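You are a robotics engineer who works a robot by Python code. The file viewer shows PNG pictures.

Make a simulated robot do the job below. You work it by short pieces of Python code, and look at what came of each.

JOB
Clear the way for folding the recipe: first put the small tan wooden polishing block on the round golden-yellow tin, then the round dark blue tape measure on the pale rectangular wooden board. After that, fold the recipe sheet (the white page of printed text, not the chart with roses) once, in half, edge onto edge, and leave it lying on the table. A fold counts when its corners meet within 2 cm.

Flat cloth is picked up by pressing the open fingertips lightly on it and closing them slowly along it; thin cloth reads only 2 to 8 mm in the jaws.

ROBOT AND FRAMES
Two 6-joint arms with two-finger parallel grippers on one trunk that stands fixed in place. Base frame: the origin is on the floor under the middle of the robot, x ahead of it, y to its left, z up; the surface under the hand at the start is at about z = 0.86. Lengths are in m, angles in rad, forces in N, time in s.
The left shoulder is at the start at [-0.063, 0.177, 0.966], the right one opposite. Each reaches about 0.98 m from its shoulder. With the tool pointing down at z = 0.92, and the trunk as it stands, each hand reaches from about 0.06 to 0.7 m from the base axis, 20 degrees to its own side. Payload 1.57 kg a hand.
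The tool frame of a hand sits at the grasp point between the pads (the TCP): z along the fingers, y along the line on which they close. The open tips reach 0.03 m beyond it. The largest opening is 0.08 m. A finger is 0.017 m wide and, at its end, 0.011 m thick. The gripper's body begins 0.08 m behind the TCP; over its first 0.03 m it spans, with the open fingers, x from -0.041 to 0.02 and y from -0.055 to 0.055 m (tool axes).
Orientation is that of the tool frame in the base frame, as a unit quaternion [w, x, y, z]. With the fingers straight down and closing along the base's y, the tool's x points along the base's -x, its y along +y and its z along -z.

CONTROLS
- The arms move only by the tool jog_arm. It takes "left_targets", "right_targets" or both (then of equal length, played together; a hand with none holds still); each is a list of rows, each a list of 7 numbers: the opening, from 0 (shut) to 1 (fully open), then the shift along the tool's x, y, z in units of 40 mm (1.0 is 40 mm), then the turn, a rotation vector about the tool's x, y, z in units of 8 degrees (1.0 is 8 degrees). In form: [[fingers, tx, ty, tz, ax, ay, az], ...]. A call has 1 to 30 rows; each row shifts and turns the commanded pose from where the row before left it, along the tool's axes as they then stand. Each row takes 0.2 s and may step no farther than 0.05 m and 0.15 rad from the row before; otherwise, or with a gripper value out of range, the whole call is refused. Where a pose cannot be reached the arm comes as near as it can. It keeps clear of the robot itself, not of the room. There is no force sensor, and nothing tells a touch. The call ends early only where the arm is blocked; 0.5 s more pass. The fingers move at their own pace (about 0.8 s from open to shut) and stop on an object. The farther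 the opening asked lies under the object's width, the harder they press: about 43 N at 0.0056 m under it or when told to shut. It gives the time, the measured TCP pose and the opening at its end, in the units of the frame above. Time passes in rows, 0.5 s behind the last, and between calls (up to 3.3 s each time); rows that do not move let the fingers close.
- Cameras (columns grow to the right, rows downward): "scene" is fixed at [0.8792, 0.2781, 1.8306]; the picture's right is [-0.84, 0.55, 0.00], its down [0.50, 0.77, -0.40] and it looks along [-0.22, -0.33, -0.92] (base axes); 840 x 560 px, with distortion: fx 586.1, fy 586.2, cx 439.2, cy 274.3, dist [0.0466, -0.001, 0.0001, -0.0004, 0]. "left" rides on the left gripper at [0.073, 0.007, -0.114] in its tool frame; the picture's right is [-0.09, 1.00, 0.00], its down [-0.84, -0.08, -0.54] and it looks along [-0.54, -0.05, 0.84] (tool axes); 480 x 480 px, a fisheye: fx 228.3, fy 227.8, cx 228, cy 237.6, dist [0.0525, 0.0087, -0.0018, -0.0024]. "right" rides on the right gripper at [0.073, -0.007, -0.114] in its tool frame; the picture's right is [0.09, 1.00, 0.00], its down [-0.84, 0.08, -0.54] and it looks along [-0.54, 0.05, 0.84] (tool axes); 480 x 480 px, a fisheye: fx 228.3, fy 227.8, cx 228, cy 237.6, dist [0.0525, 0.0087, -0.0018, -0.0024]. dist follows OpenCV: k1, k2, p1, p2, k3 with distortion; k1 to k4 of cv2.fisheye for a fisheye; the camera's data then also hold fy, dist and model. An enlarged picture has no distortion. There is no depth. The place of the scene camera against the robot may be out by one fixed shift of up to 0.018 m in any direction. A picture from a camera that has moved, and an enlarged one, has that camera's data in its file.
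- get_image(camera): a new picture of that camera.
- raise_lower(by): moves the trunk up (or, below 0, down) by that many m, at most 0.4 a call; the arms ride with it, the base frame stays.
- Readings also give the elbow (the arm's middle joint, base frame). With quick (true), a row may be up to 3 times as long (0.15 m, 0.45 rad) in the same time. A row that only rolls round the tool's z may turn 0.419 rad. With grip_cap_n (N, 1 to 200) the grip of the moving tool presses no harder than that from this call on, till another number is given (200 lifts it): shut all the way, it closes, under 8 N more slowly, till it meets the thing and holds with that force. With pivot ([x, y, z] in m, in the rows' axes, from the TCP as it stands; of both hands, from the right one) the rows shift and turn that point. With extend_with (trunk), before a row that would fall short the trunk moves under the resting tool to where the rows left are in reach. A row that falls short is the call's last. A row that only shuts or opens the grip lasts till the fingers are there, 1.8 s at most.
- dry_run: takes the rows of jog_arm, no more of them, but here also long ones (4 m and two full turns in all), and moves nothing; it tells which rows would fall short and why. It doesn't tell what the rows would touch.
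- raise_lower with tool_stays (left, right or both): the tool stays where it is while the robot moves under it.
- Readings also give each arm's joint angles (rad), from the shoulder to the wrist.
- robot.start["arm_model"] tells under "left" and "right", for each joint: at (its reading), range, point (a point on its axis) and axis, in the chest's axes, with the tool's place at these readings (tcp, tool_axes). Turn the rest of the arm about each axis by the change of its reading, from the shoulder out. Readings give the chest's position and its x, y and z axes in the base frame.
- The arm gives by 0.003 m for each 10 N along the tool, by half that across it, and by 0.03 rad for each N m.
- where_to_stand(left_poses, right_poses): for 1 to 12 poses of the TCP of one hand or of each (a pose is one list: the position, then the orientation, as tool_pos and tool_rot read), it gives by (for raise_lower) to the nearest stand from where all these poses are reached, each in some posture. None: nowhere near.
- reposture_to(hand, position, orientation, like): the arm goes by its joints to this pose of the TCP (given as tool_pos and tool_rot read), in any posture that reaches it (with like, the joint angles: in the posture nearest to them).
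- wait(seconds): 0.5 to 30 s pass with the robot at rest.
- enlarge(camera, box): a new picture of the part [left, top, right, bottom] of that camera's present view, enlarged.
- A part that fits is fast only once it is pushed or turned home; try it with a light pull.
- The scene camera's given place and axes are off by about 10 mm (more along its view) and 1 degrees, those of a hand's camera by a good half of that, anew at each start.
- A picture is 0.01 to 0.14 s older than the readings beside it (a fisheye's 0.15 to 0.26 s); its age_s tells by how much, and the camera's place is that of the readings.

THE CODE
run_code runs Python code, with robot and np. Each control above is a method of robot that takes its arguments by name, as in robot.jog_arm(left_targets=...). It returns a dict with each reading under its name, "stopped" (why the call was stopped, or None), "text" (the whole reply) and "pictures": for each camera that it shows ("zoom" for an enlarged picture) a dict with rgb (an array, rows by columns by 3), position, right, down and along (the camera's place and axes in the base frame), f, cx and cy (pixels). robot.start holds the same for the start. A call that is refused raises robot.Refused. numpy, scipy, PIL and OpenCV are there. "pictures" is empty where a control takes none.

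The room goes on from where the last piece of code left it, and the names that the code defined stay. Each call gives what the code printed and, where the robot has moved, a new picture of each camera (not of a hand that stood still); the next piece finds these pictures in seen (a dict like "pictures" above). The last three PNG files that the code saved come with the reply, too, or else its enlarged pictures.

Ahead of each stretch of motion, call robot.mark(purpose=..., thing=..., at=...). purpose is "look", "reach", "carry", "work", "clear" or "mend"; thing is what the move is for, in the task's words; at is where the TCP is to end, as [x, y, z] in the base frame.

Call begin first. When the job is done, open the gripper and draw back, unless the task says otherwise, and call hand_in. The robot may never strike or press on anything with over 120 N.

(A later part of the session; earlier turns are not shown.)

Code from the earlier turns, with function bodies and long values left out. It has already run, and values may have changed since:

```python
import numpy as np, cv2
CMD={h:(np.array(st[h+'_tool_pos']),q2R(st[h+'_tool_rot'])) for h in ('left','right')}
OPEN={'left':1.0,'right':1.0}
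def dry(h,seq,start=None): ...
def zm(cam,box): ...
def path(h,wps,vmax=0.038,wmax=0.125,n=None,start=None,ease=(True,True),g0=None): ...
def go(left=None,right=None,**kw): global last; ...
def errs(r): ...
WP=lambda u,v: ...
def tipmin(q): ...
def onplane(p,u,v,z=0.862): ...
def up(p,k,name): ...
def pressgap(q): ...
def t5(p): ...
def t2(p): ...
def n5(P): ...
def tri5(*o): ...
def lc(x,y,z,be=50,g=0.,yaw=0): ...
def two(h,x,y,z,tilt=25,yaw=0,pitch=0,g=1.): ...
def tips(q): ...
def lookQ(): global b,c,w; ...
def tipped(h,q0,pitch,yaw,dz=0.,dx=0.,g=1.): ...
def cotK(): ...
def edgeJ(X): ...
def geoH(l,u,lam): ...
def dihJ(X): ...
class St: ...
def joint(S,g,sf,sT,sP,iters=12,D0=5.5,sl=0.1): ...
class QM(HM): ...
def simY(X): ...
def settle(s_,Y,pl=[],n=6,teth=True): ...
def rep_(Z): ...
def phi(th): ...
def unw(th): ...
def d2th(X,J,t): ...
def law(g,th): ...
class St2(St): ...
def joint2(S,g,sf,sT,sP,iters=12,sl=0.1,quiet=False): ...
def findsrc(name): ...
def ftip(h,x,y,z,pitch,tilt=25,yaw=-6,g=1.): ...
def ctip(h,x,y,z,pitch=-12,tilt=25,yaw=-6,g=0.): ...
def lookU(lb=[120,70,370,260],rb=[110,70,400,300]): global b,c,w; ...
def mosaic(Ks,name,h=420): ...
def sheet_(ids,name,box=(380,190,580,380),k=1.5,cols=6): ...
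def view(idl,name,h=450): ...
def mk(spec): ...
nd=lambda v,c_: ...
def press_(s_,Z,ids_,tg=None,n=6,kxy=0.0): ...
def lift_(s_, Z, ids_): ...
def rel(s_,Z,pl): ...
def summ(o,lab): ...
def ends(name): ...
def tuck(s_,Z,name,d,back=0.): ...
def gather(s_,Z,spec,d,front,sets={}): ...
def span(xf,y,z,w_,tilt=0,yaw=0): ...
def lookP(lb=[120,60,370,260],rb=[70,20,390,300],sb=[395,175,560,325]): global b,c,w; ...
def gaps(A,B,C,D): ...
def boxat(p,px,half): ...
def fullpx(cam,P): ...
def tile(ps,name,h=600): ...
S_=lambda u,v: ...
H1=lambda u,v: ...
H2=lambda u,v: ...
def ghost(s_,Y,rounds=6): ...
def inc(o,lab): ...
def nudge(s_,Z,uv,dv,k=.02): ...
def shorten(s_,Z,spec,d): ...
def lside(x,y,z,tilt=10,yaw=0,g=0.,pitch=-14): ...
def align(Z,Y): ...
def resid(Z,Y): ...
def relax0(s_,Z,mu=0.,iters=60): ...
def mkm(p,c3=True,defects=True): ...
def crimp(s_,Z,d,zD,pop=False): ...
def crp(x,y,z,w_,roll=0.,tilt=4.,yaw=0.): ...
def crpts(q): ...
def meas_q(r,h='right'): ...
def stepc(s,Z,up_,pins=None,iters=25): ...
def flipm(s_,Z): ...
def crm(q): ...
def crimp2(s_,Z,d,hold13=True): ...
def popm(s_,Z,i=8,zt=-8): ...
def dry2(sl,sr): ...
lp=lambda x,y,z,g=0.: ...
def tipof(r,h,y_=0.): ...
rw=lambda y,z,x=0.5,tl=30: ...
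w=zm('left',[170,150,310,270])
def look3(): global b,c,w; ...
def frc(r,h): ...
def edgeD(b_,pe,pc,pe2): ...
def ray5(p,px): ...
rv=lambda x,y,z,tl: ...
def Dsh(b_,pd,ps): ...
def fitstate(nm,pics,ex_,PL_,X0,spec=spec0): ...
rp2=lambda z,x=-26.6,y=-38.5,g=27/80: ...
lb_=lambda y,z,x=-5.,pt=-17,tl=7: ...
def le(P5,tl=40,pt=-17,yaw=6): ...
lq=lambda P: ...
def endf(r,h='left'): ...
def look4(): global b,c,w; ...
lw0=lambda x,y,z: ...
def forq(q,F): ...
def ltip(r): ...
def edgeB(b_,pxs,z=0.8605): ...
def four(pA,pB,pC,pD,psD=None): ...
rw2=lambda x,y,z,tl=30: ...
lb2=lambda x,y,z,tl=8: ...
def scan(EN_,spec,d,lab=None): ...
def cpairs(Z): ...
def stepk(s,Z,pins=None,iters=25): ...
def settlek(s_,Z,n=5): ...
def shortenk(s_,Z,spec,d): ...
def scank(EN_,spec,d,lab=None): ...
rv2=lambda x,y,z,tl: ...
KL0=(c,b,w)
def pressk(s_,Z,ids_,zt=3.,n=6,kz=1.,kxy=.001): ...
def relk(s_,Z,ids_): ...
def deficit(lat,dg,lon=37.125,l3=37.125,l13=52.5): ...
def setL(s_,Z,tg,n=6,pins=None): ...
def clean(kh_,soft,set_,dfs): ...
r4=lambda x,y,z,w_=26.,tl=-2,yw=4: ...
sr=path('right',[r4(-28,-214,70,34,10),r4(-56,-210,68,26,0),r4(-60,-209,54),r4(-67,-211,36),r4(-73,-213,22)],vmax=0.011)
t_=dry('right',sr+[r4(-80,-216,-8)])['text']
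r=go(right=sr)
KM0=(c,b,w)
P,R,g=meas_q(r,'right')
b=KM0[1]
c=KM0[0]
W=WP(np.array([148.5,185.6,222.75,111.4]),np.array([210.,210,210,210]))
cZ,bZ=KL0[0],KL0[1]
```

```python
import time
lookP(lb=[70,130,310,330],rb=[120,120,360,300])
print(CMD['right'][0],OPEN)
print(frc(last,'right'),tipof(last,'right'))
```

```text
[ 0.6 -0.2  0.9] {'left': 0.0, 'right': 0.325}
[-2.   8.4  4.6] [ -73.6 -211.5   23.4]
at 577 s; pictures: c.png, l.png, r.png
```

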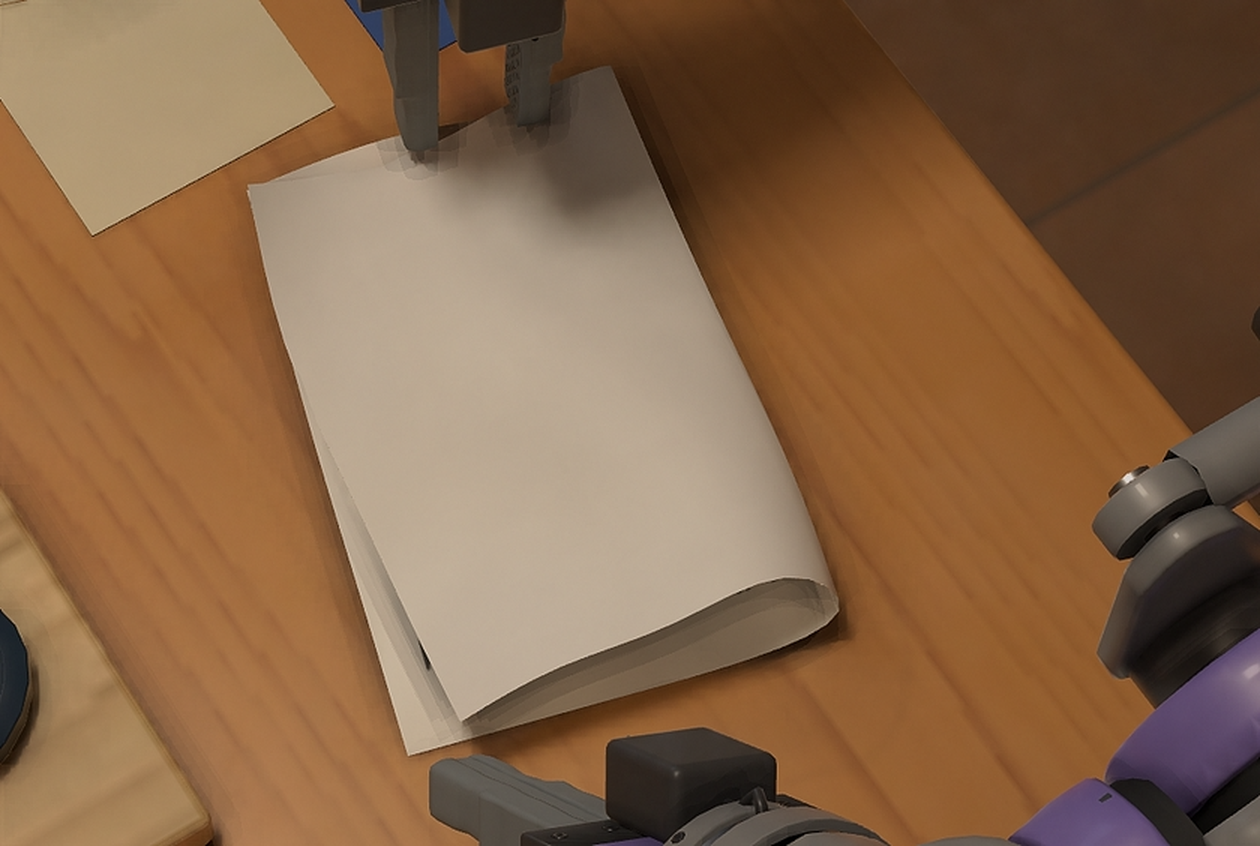

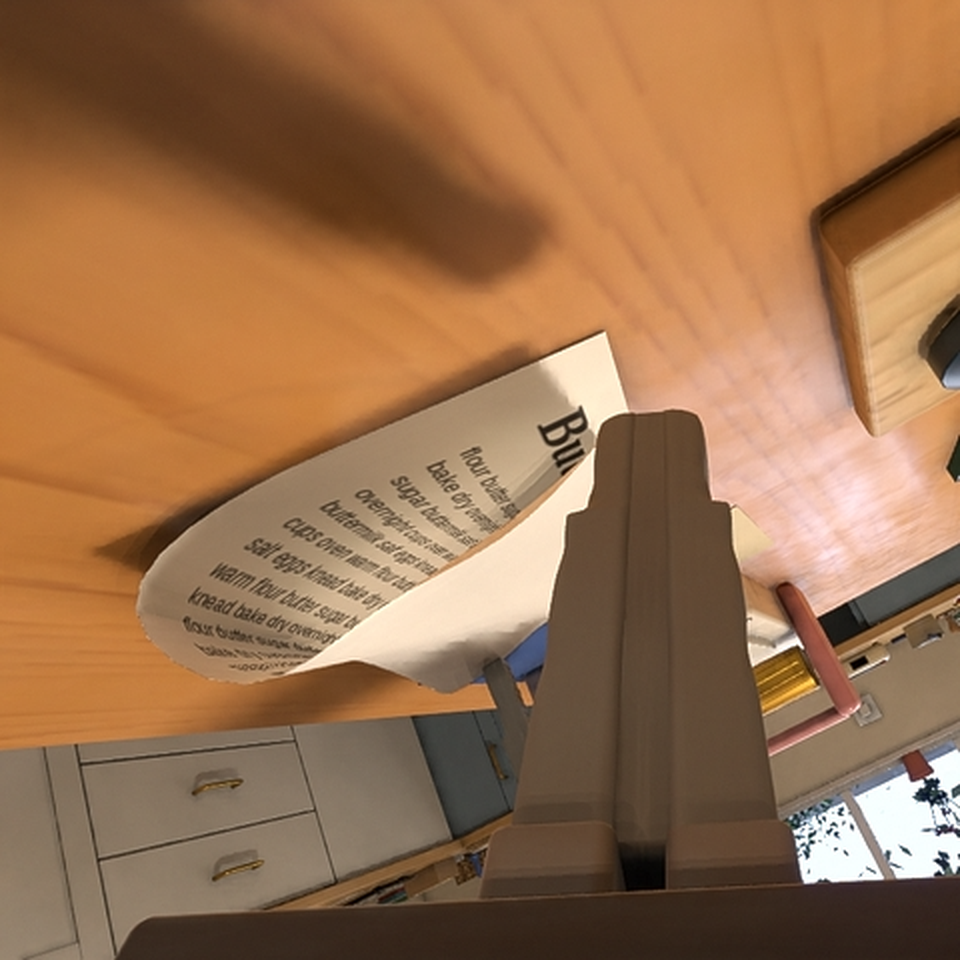

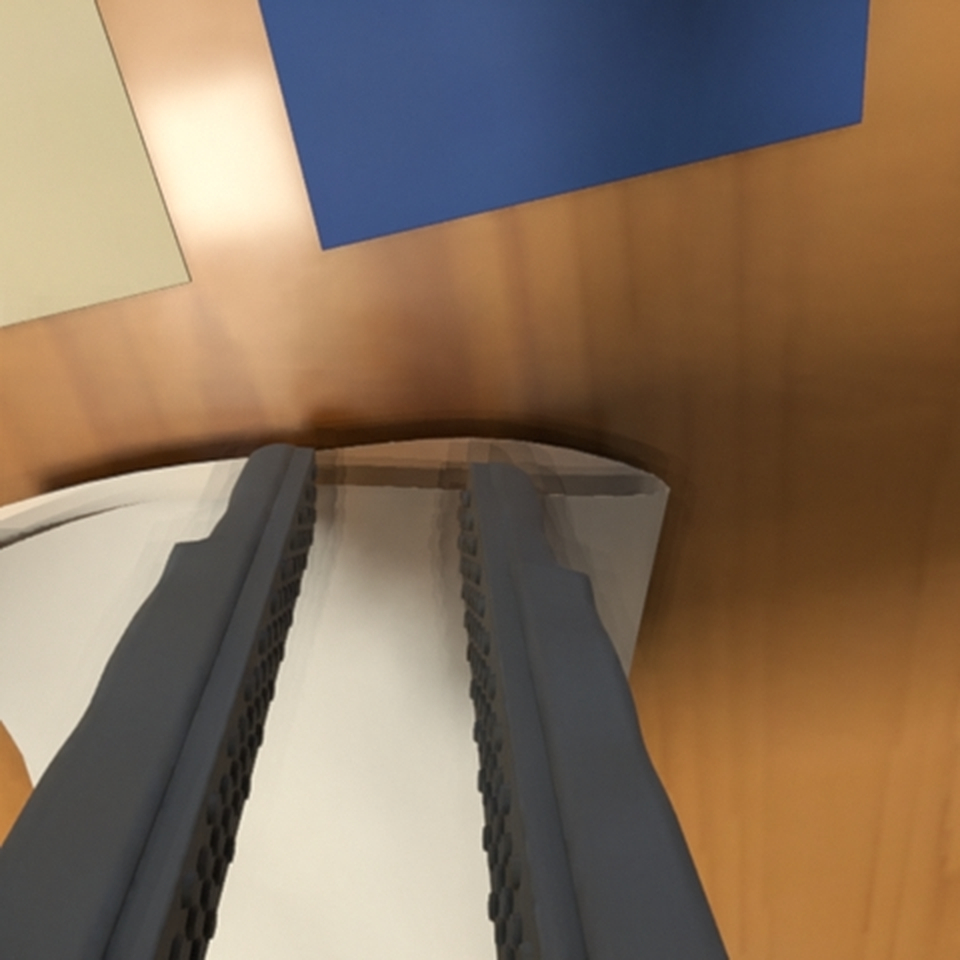

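```python
q=r4(-80,-216,-8)
robot.mark(purpose='mend',thing='recipe sheet',at=[float(v) for v in q[0]])
sq=path('right',[r4(-77,-214.5,8),r4(-79.5,-215.5,0),q],n=12)
r=go(right=sq);print(frc(r,'right'),tipof(r,'right'),meas_q(r,'right')[2])
lookP(lb=[70,130,310,330],rb=[120,120,360,300])
```

```text
left [0.7 0.  0.9] err mm [-1.6 -1.2 -0.9] rot deg [-0.   0.2 -0.7] w 0.0
right [ 0.6 -0.2  0.9] err mm [1.4 0.5 8.3] rot deg [ 0.2 -0.  -0. ] w 0.0257
stopped: None clock 579.6 chest [-0.0938, 0.0013, 0.9699]
[ 7.6  5.4 27.6] [ -78.9 -215.     0.3] 0.32125
at 580 s; pictures: scene, right, c.png, l.png, r.png
```

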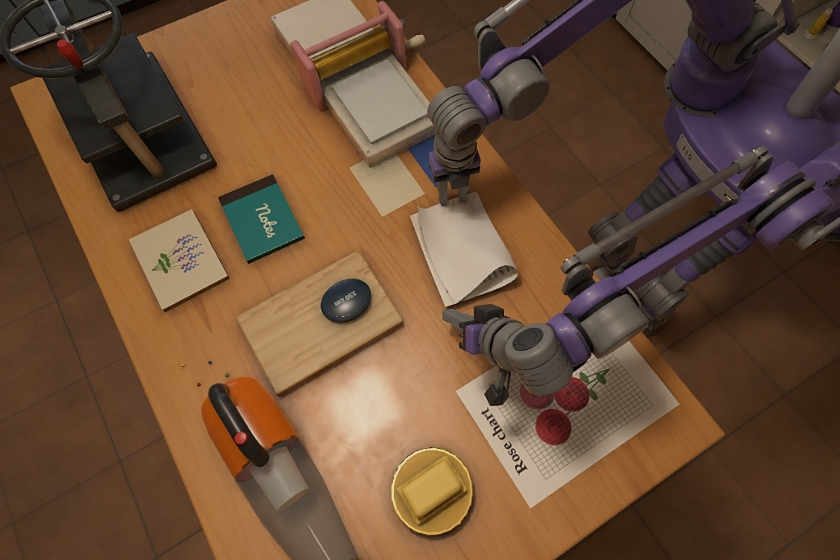

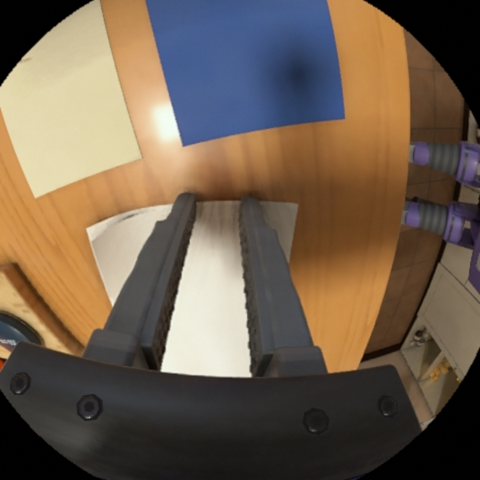

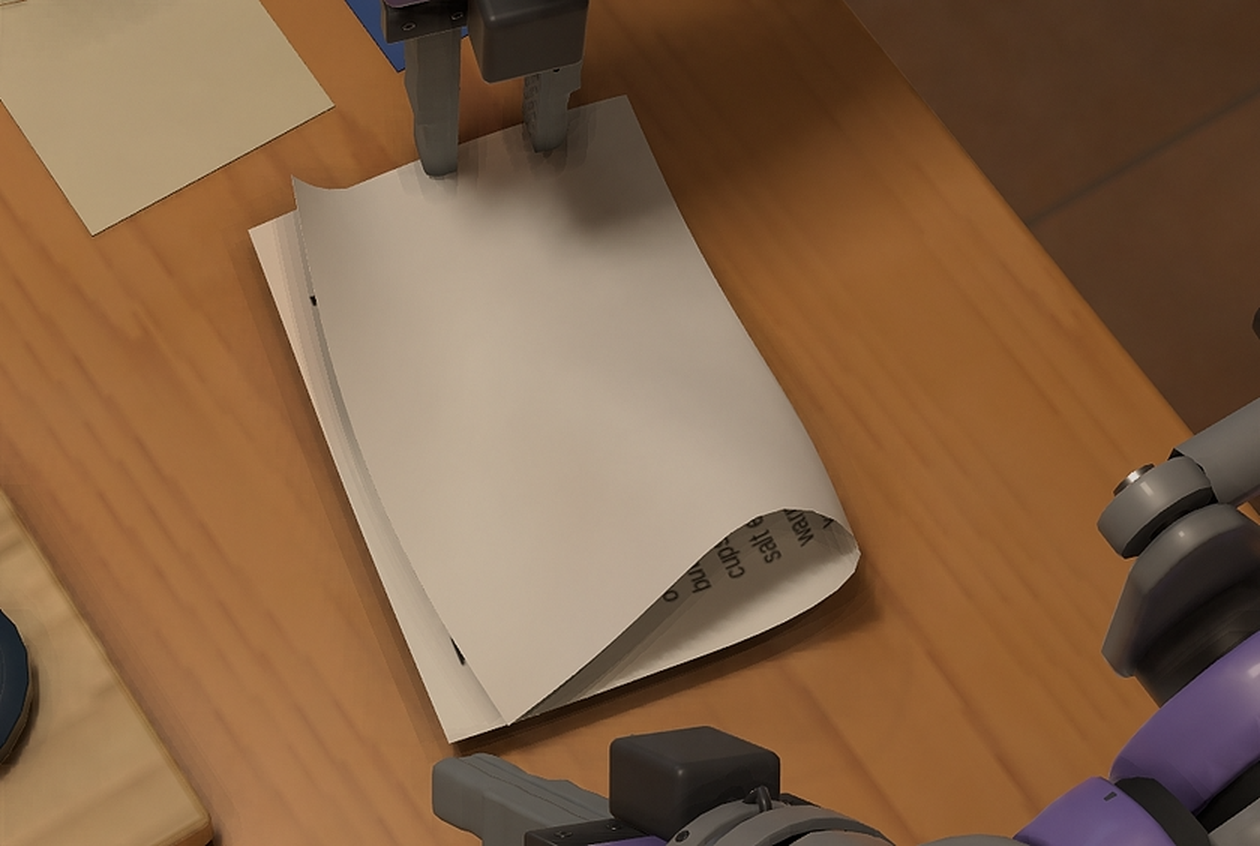

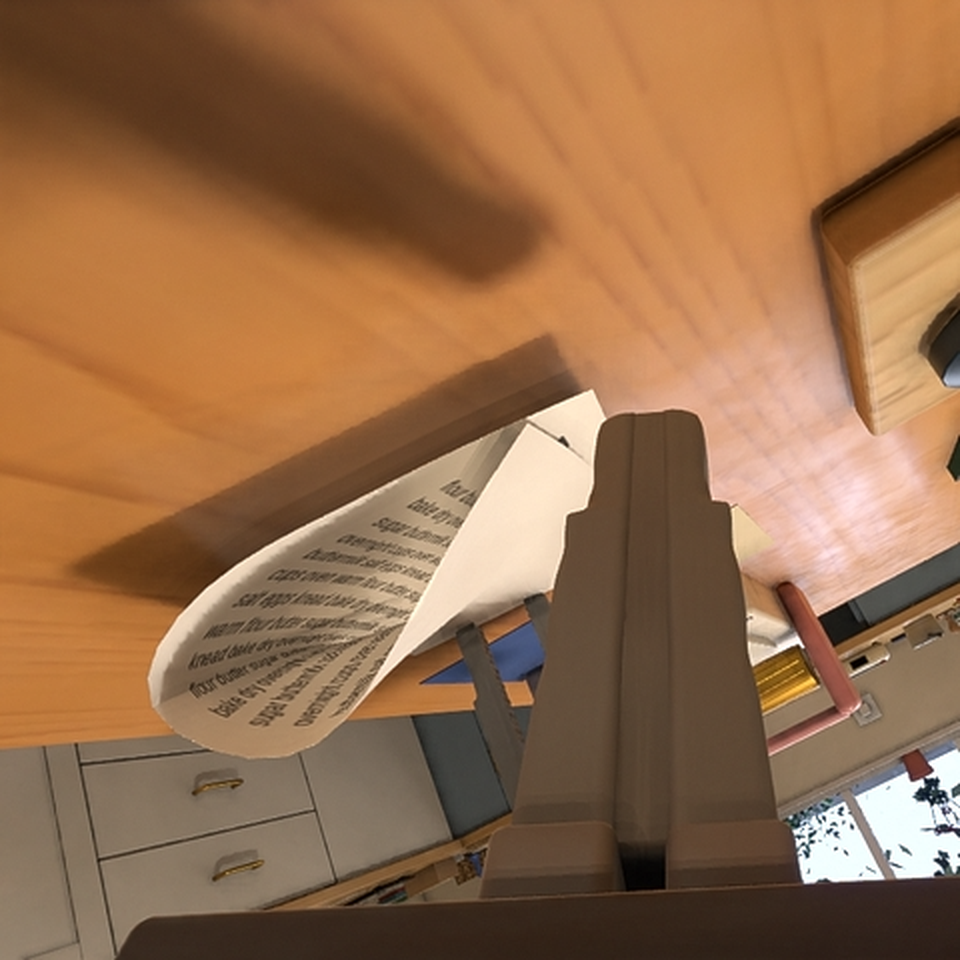

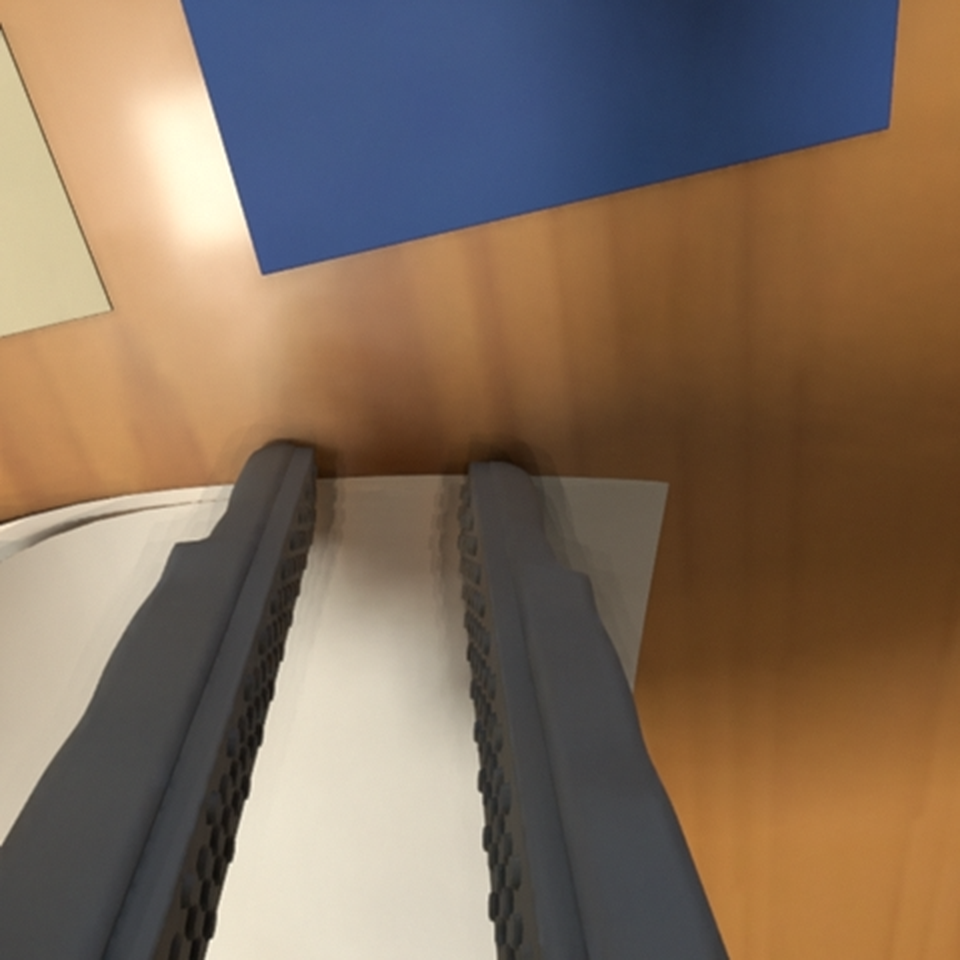

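```python
b0_=b;c0_=c
q=r4(-80,-216,-8,21.5)
robot.mark(purpose='mend',thing='recipe sheet',at=[float(v) for v in q[0]])
r=go(right=[q,q]);print(frc(r,'right'),tipof(r,'right'),meas_q(r,'right')[2]*80)
lookP(lb=[70,130,310,330],rb=[120,120,360,300])
for nm,p in (('before',b0_),('after',b)):
    pass
print(n5(onplane(b0_,*t2((668,483)),0.861)))
```

```text
left [0.7 0.  0.9] err mm [-0.7  1.  -0.1] rot deg [-0.1  0.1 -0.7] w 0.0
right [ 0.6 -0.2  0.9] err mm [-0.4  1.2  8.8] rot deg [ 0.4 -0.  -0. ] w 0.0234
stopped: None clock 580.9 chest [-0.0943, 0.0014, 0.9697]
[-5.3  5.4 29.3] [ -80.9 -214.9    0.8] 23.4
[-127.9 -214.4    0. ]
at 581 s; pictures: scene, c.png, l.png, r.png
```

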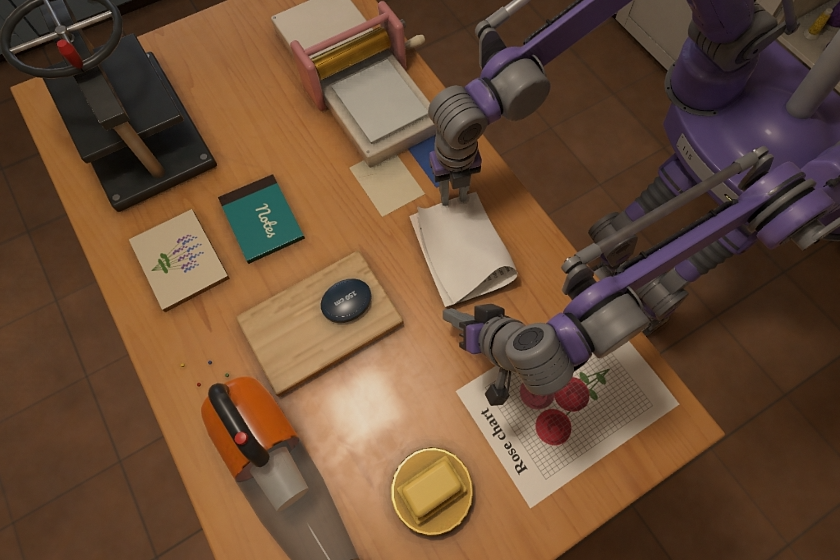

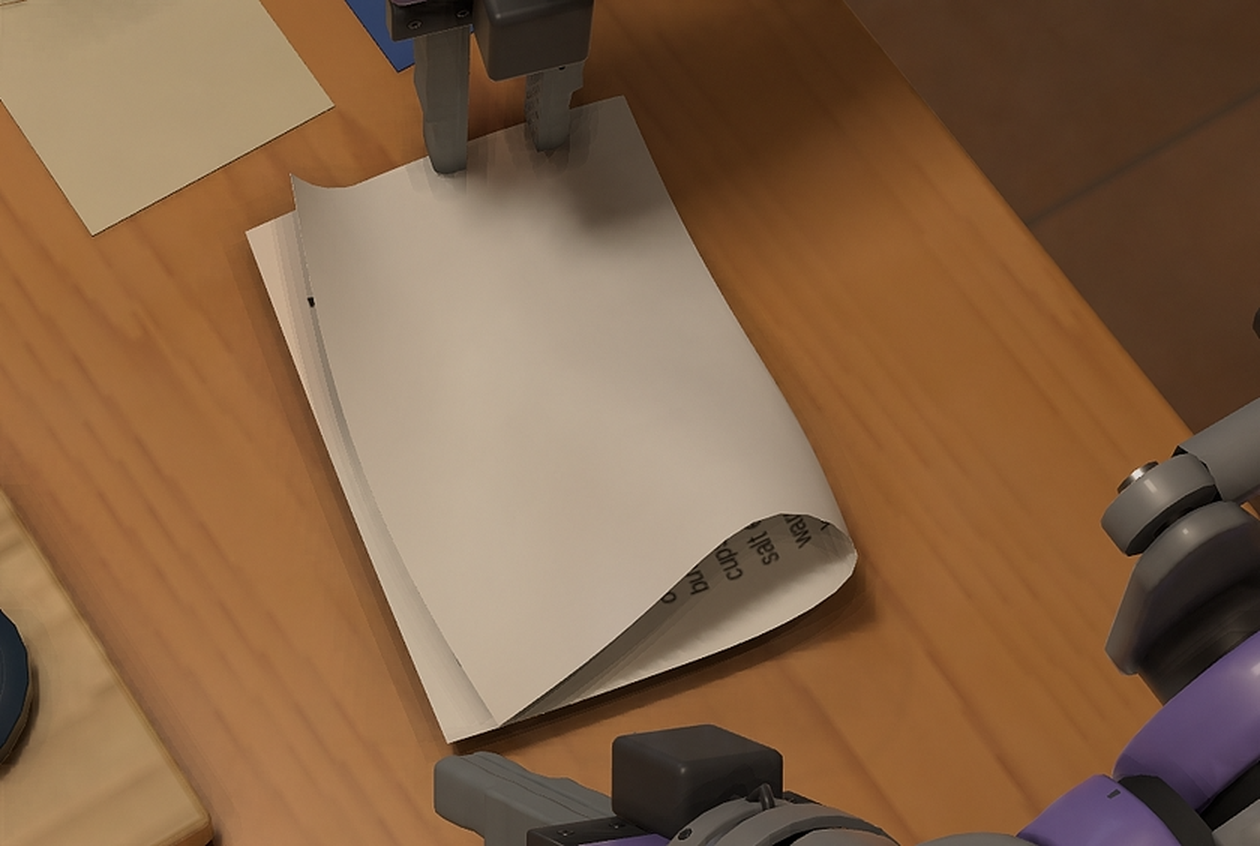

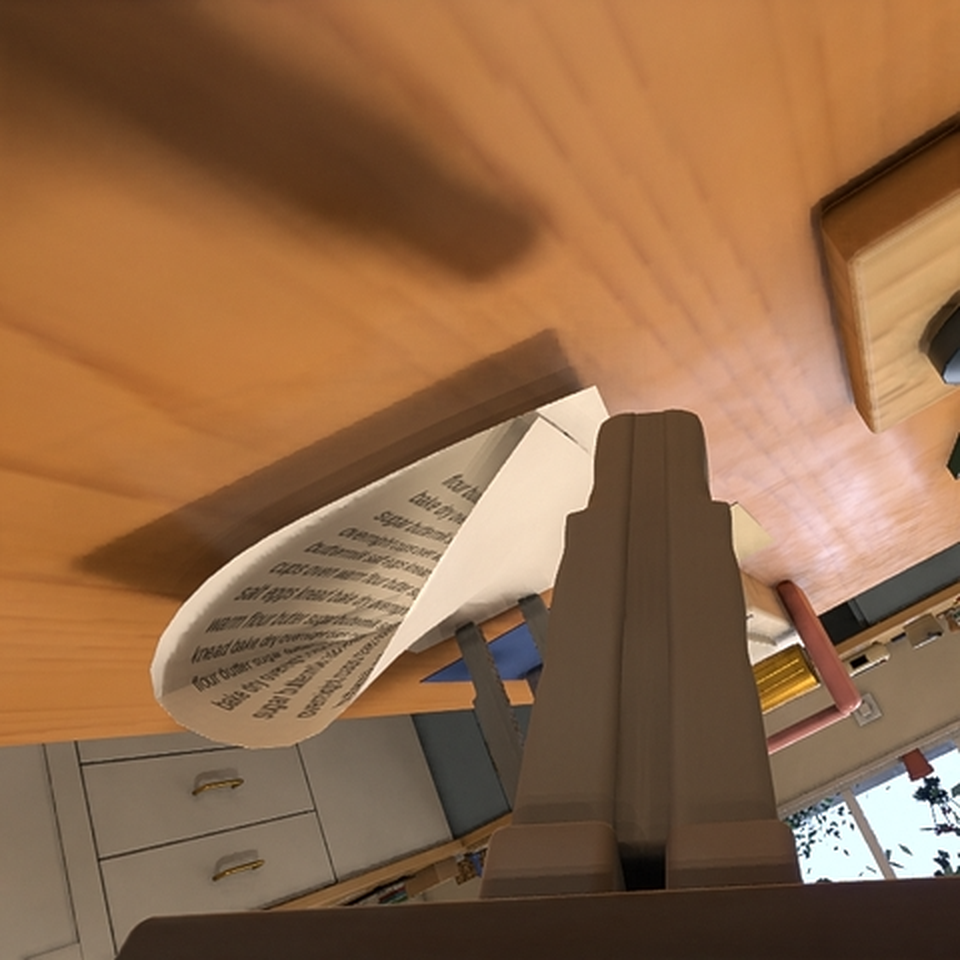

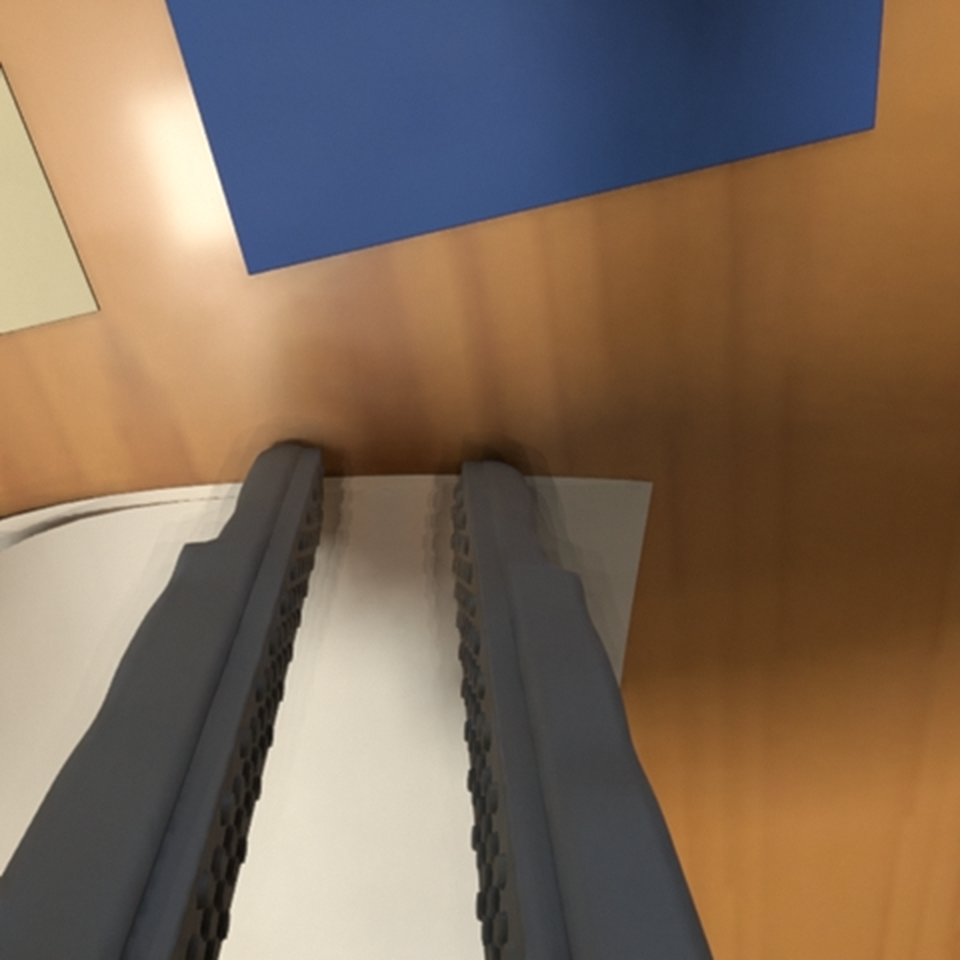

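```python
b=zm('right',[70,170,310,290]);up(b,2,'r.png');c=zm('scene',[400,180,500,245]);up(c,1.5,'c.png')
print(b['rgb'].shape,c['rgb'].shape)
print(t5((100,100)),t2((100,100)))
```

```text
(480, 480, 3) (564, 840, 3)
[66.5 66.5] [49.8 49.8]
at 581 s; pictures: r.png, c.png
```

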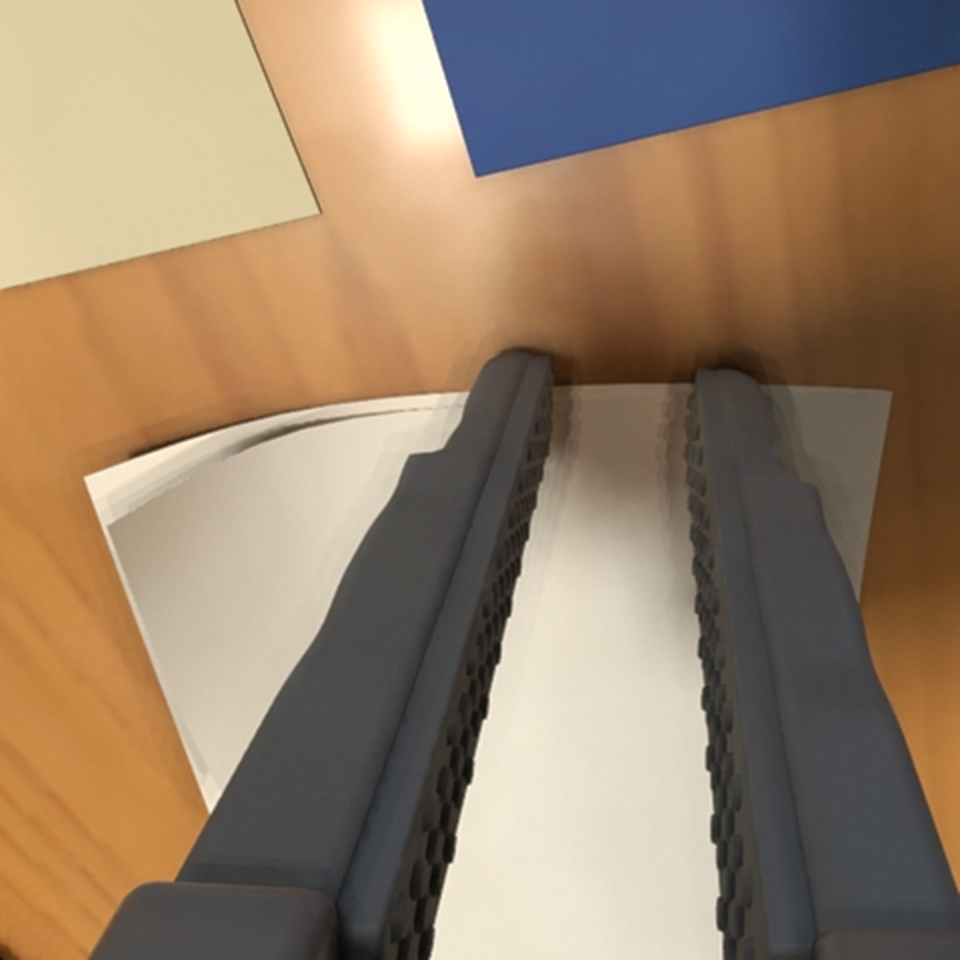

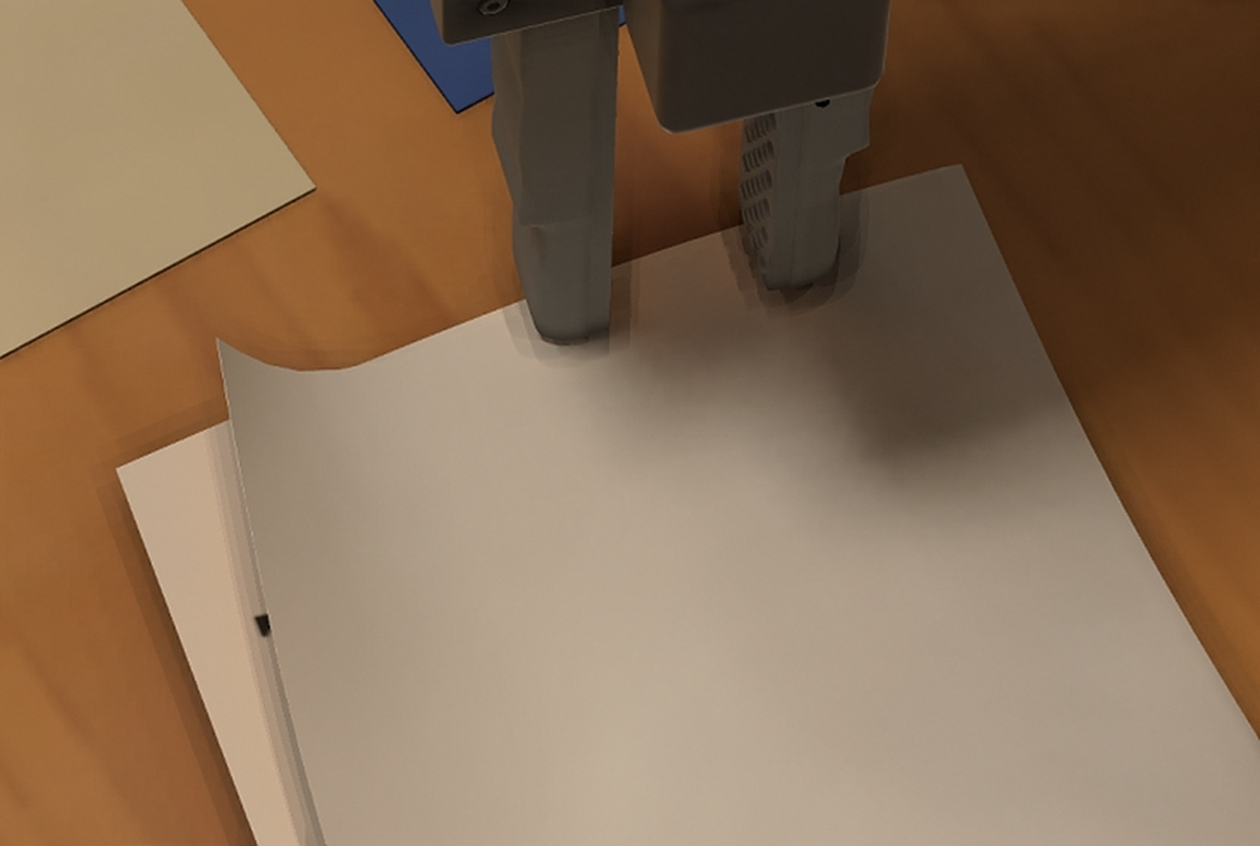

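```python
print('D',tri5((c,*t5((117,468))),(b,*t2((85,477)))))
print('A',tri5((c,*t5((217,338))),(b,*t2((107,526)))))
print('K',tri5((c,*t5((961,165))),(b,*t2((892,392)))),n5(onplane(b,*t2((892,392)),0.861)))
print('(7,4)',n5(onplane(b,*t2((330,405)),0.863)),n5(onplane(c,*t5((340,368)),0.863)))
for y_ in (-0.0117-0.011,-0.0117,0.0117,0.0117+0.011): print(tipof(last,'right',y_))
```

```text
D (array([   6.4, -182.3,    9.5]), array([0.4, 0.4]))
A (array([ -10.3, -188.7,   31. ]), array([0.5, 0.5]))
K (array([-126.6, -213.8,   -0.5]), array([2.1, 2.1])) [-124.2 -213.8    0. ]
(7,4) [ -30.9 -197.9    2. ] [ -29.8 -196.6    2. ]
[ -58.2 -213.3    0.7]
[ -69.2 -214.     0.7]
[ -92.5 -215.7    0.8]
[-103.5 -216.4    0.8]
at 581 s; pictures: none, as the robot has not moved
```

```python
q1=r4(-81.5,-216,-7,32);q2=r4(-81.5,-216,-15.5,32);q3=r4(-81.5,-216,-15.5,25.5)
robot.mark(purpose='mend',thing='recipe sheet',at=[float(v) for v in q3[0]])
r=go(right=[q1,q1,r4(-81.5,-216,-10,32),r4(-81.5,-216,-13,32),q2]);print(frc(r,'right'),tipof(r,'right'),meas_q(r,'right')[2]*80)
b=zm('right',[70,170,310,290]);up(b,2,'r.png');c=zm('scene',[400,180,500,245]);up(c,1.5,'c.png');b0_=b;c0_=c
```

```text
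left [0.7 0.  0.9] err mm [-1.2  1.  -0. ] rot deg [-0.1  0.1 -0.7] w 0.0
right [ 0.6 -0.2  0.9] err mm [-0.7  0.5 15.8] rot deg [ 0.3 -0.2 -0.1] w 0.0306
stopped: None clock 582.1 chest [-0.0937, -0.0001, 0.9714]
[-5.6 -0.1 52.7] [ -82.3 -215.5    0.3] 30.599999999999994
at 584 s; pictures: scene, right, r.png, c.png
```

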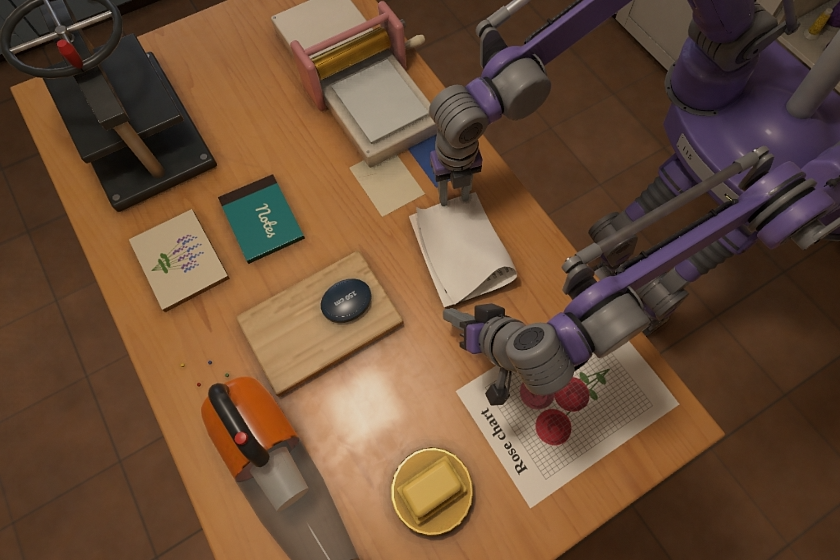

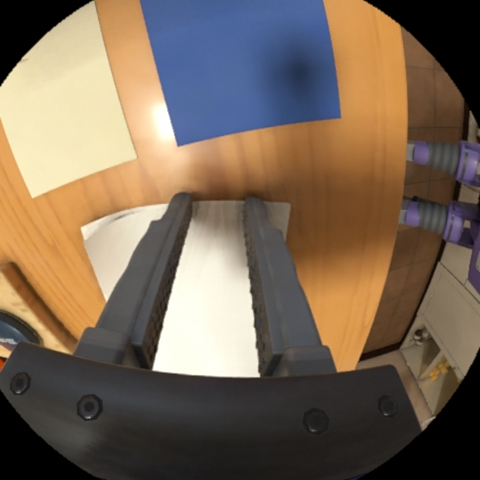

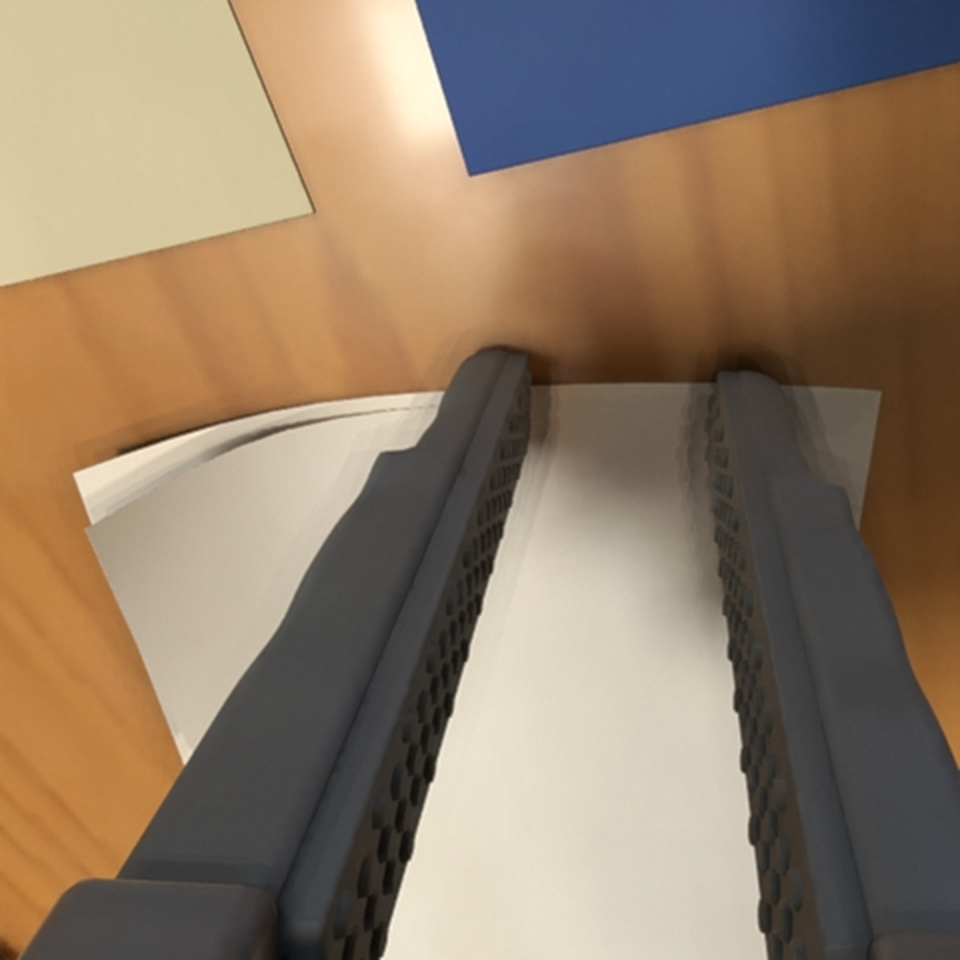

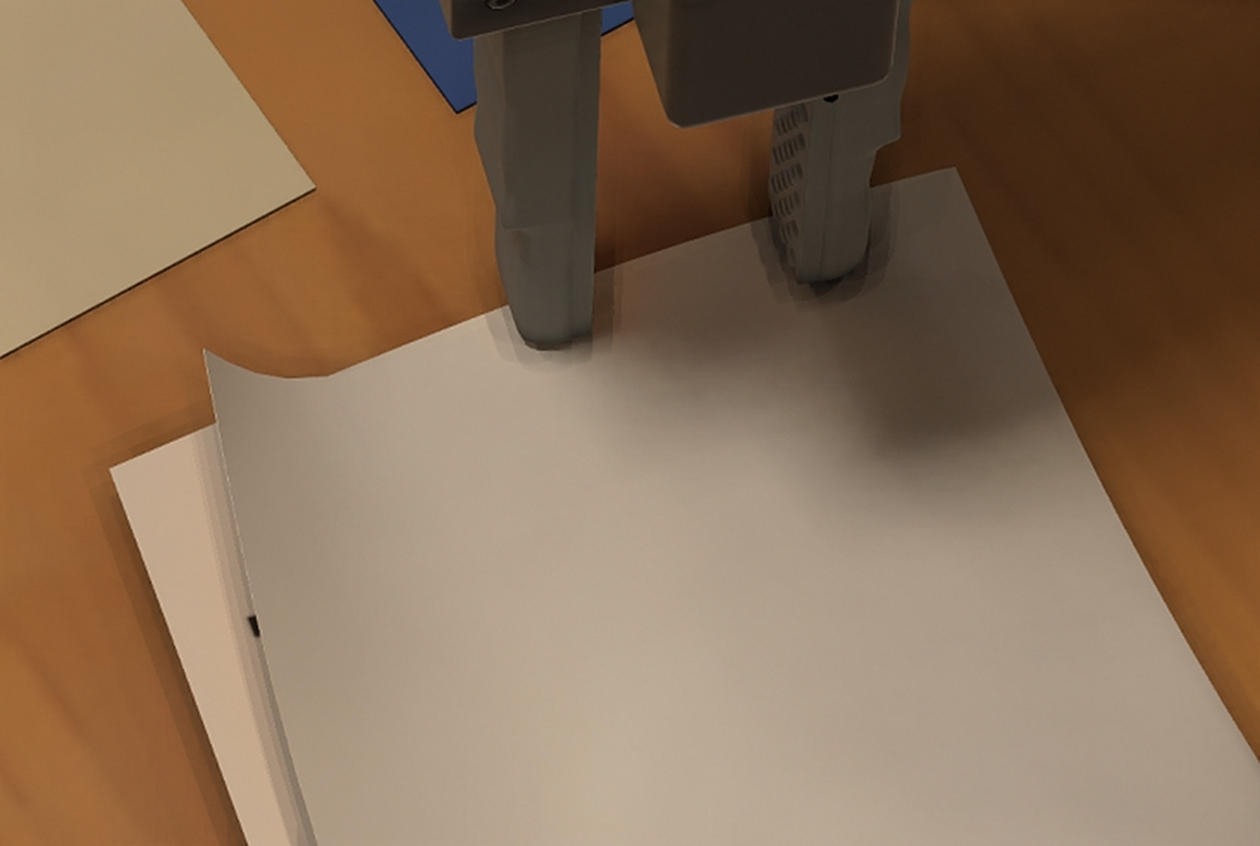

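```python
q3=r4(-81.5,-216,-15.5,25)
r=go(right=[r4(-81.5,-216,-15.5,28.5),q3,q3]);print(frc(r,'right'),tipof(r,'right'),meas_q(r,'right')[2]*80)
b=zm('right',[70,170,310,290]);up(b,2,'r.png');c=zm('scene',[400,180,500,245]);up(c,1.5,'c.png')
```

```text
left [0.7 0.  0.9] err mm [-1.4  1.1  0.5] rot deg [-0.1  0.1 -0.7] w 0.0
right [ 0.6 -0.2  0.9] err mm [-1.5  1.8 15.6] rot deg [ 0.6 -0.1 -0. ] w 0.0231
stopped: None clock 587.1 chest [-0.0939, 0.0, 0.9713]
[-13.7   6.1  52. ] [ -83.6 -214.5    0. ] 23.1
at 587 s; pictures: scene, right, r.png, c.png
```

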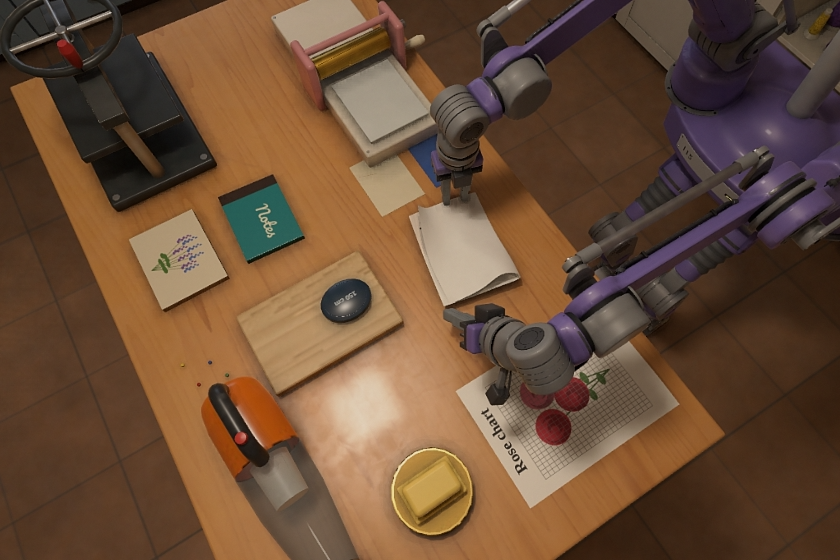

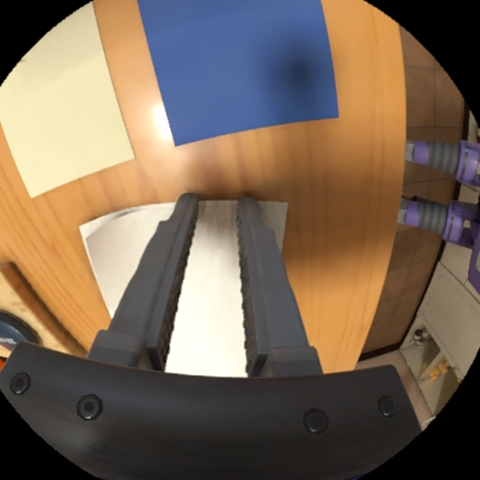

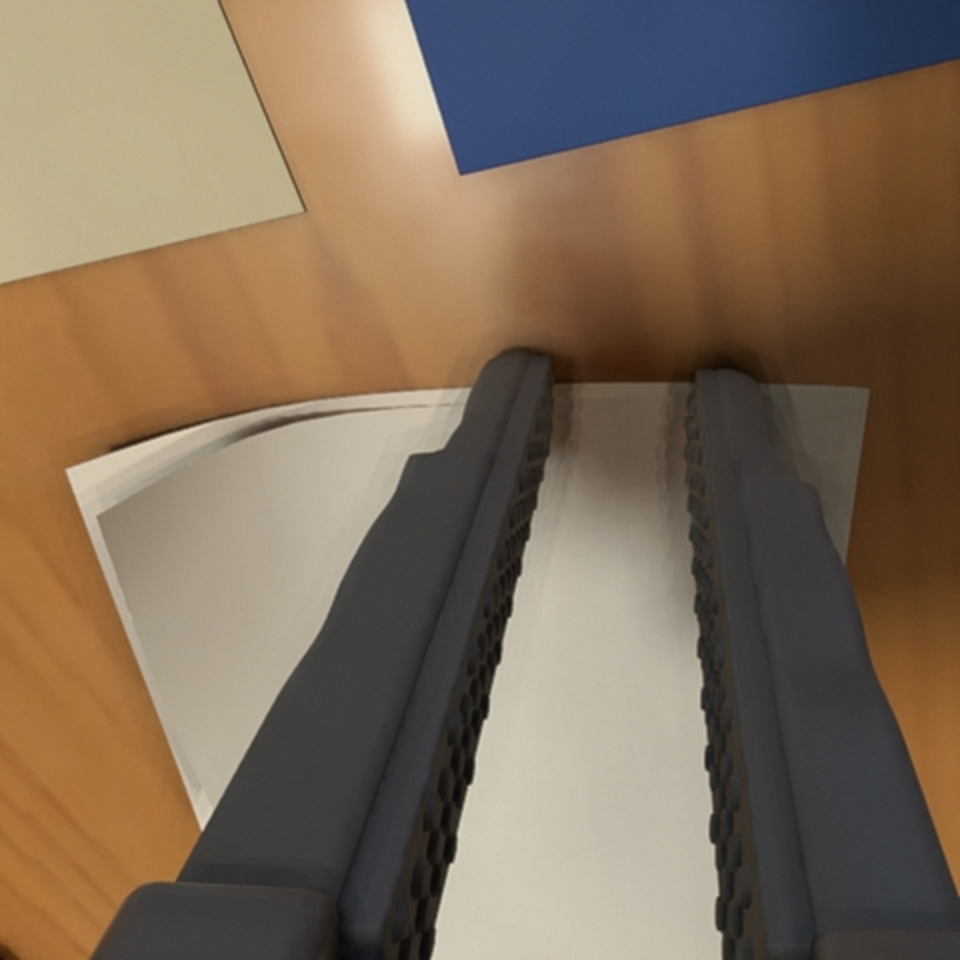

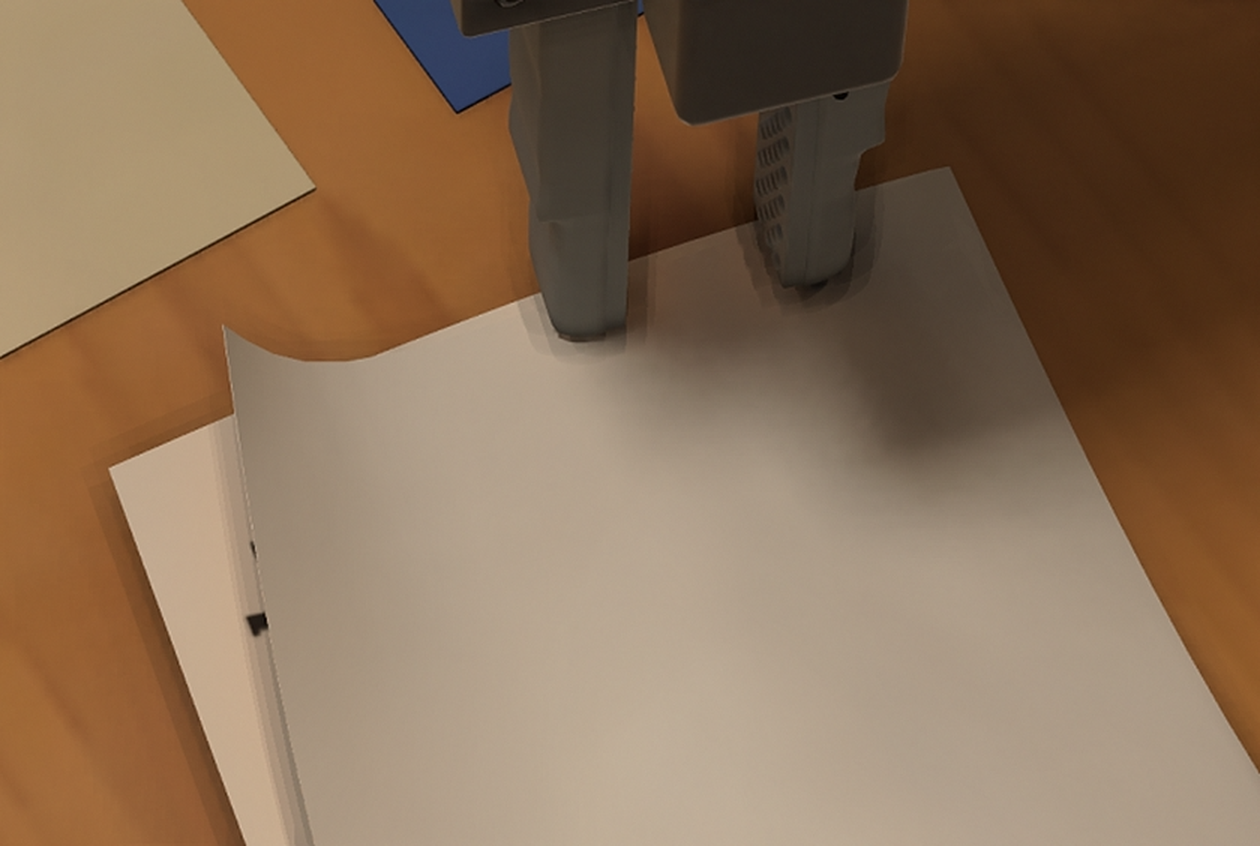

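```python
lookP(lb=[70,130,310,330],rb=[70,170,310,290])
cP=c;wP=w
q=two('right',0,-212,56,20,5,0,0.3)
robot.mark(purpose='clear',thing='recipe sheet',at=[float(v) for v in q[0]])
sq=path('right',[r4(-83,-215,-2,25),r4(-80,-214,10,25),r4(-75,-212,24,25)],n=9,ease=(True,False))
sq+=path('right',[r4(-68,-212,40,25),r4(-58,-214,56,25),two('right',-30,-215,62,10,5,0,25/80),two('right',0,-214,56,20,5,0,25/80)],n=12,start=sq[-1][:2],g0=25/80,ease=(False,True))
print(dry('right',sq)['text'][:200])
r=go(right=sq)
lookP(lb=[70,130,310,330],rb=[120,120,360,300])
```

```text
every row is in reach
left [0.7 0.  0.9] err mm [-0.1  0.9 -0.8] rot deg [-0.2  0.1 -0.3] w 0.0
right [ 0.6 -0.2  0.9] err mm [ 1.6 -0.3  1. ] rot deg [-0.1  0.  -0. ] w 0.0247
stopped: None clock 591.7 chest [-0.0929, -0.0008, 0.9699]
at 593 s; pictures: scene, right, c.png, l.png, r.png
```

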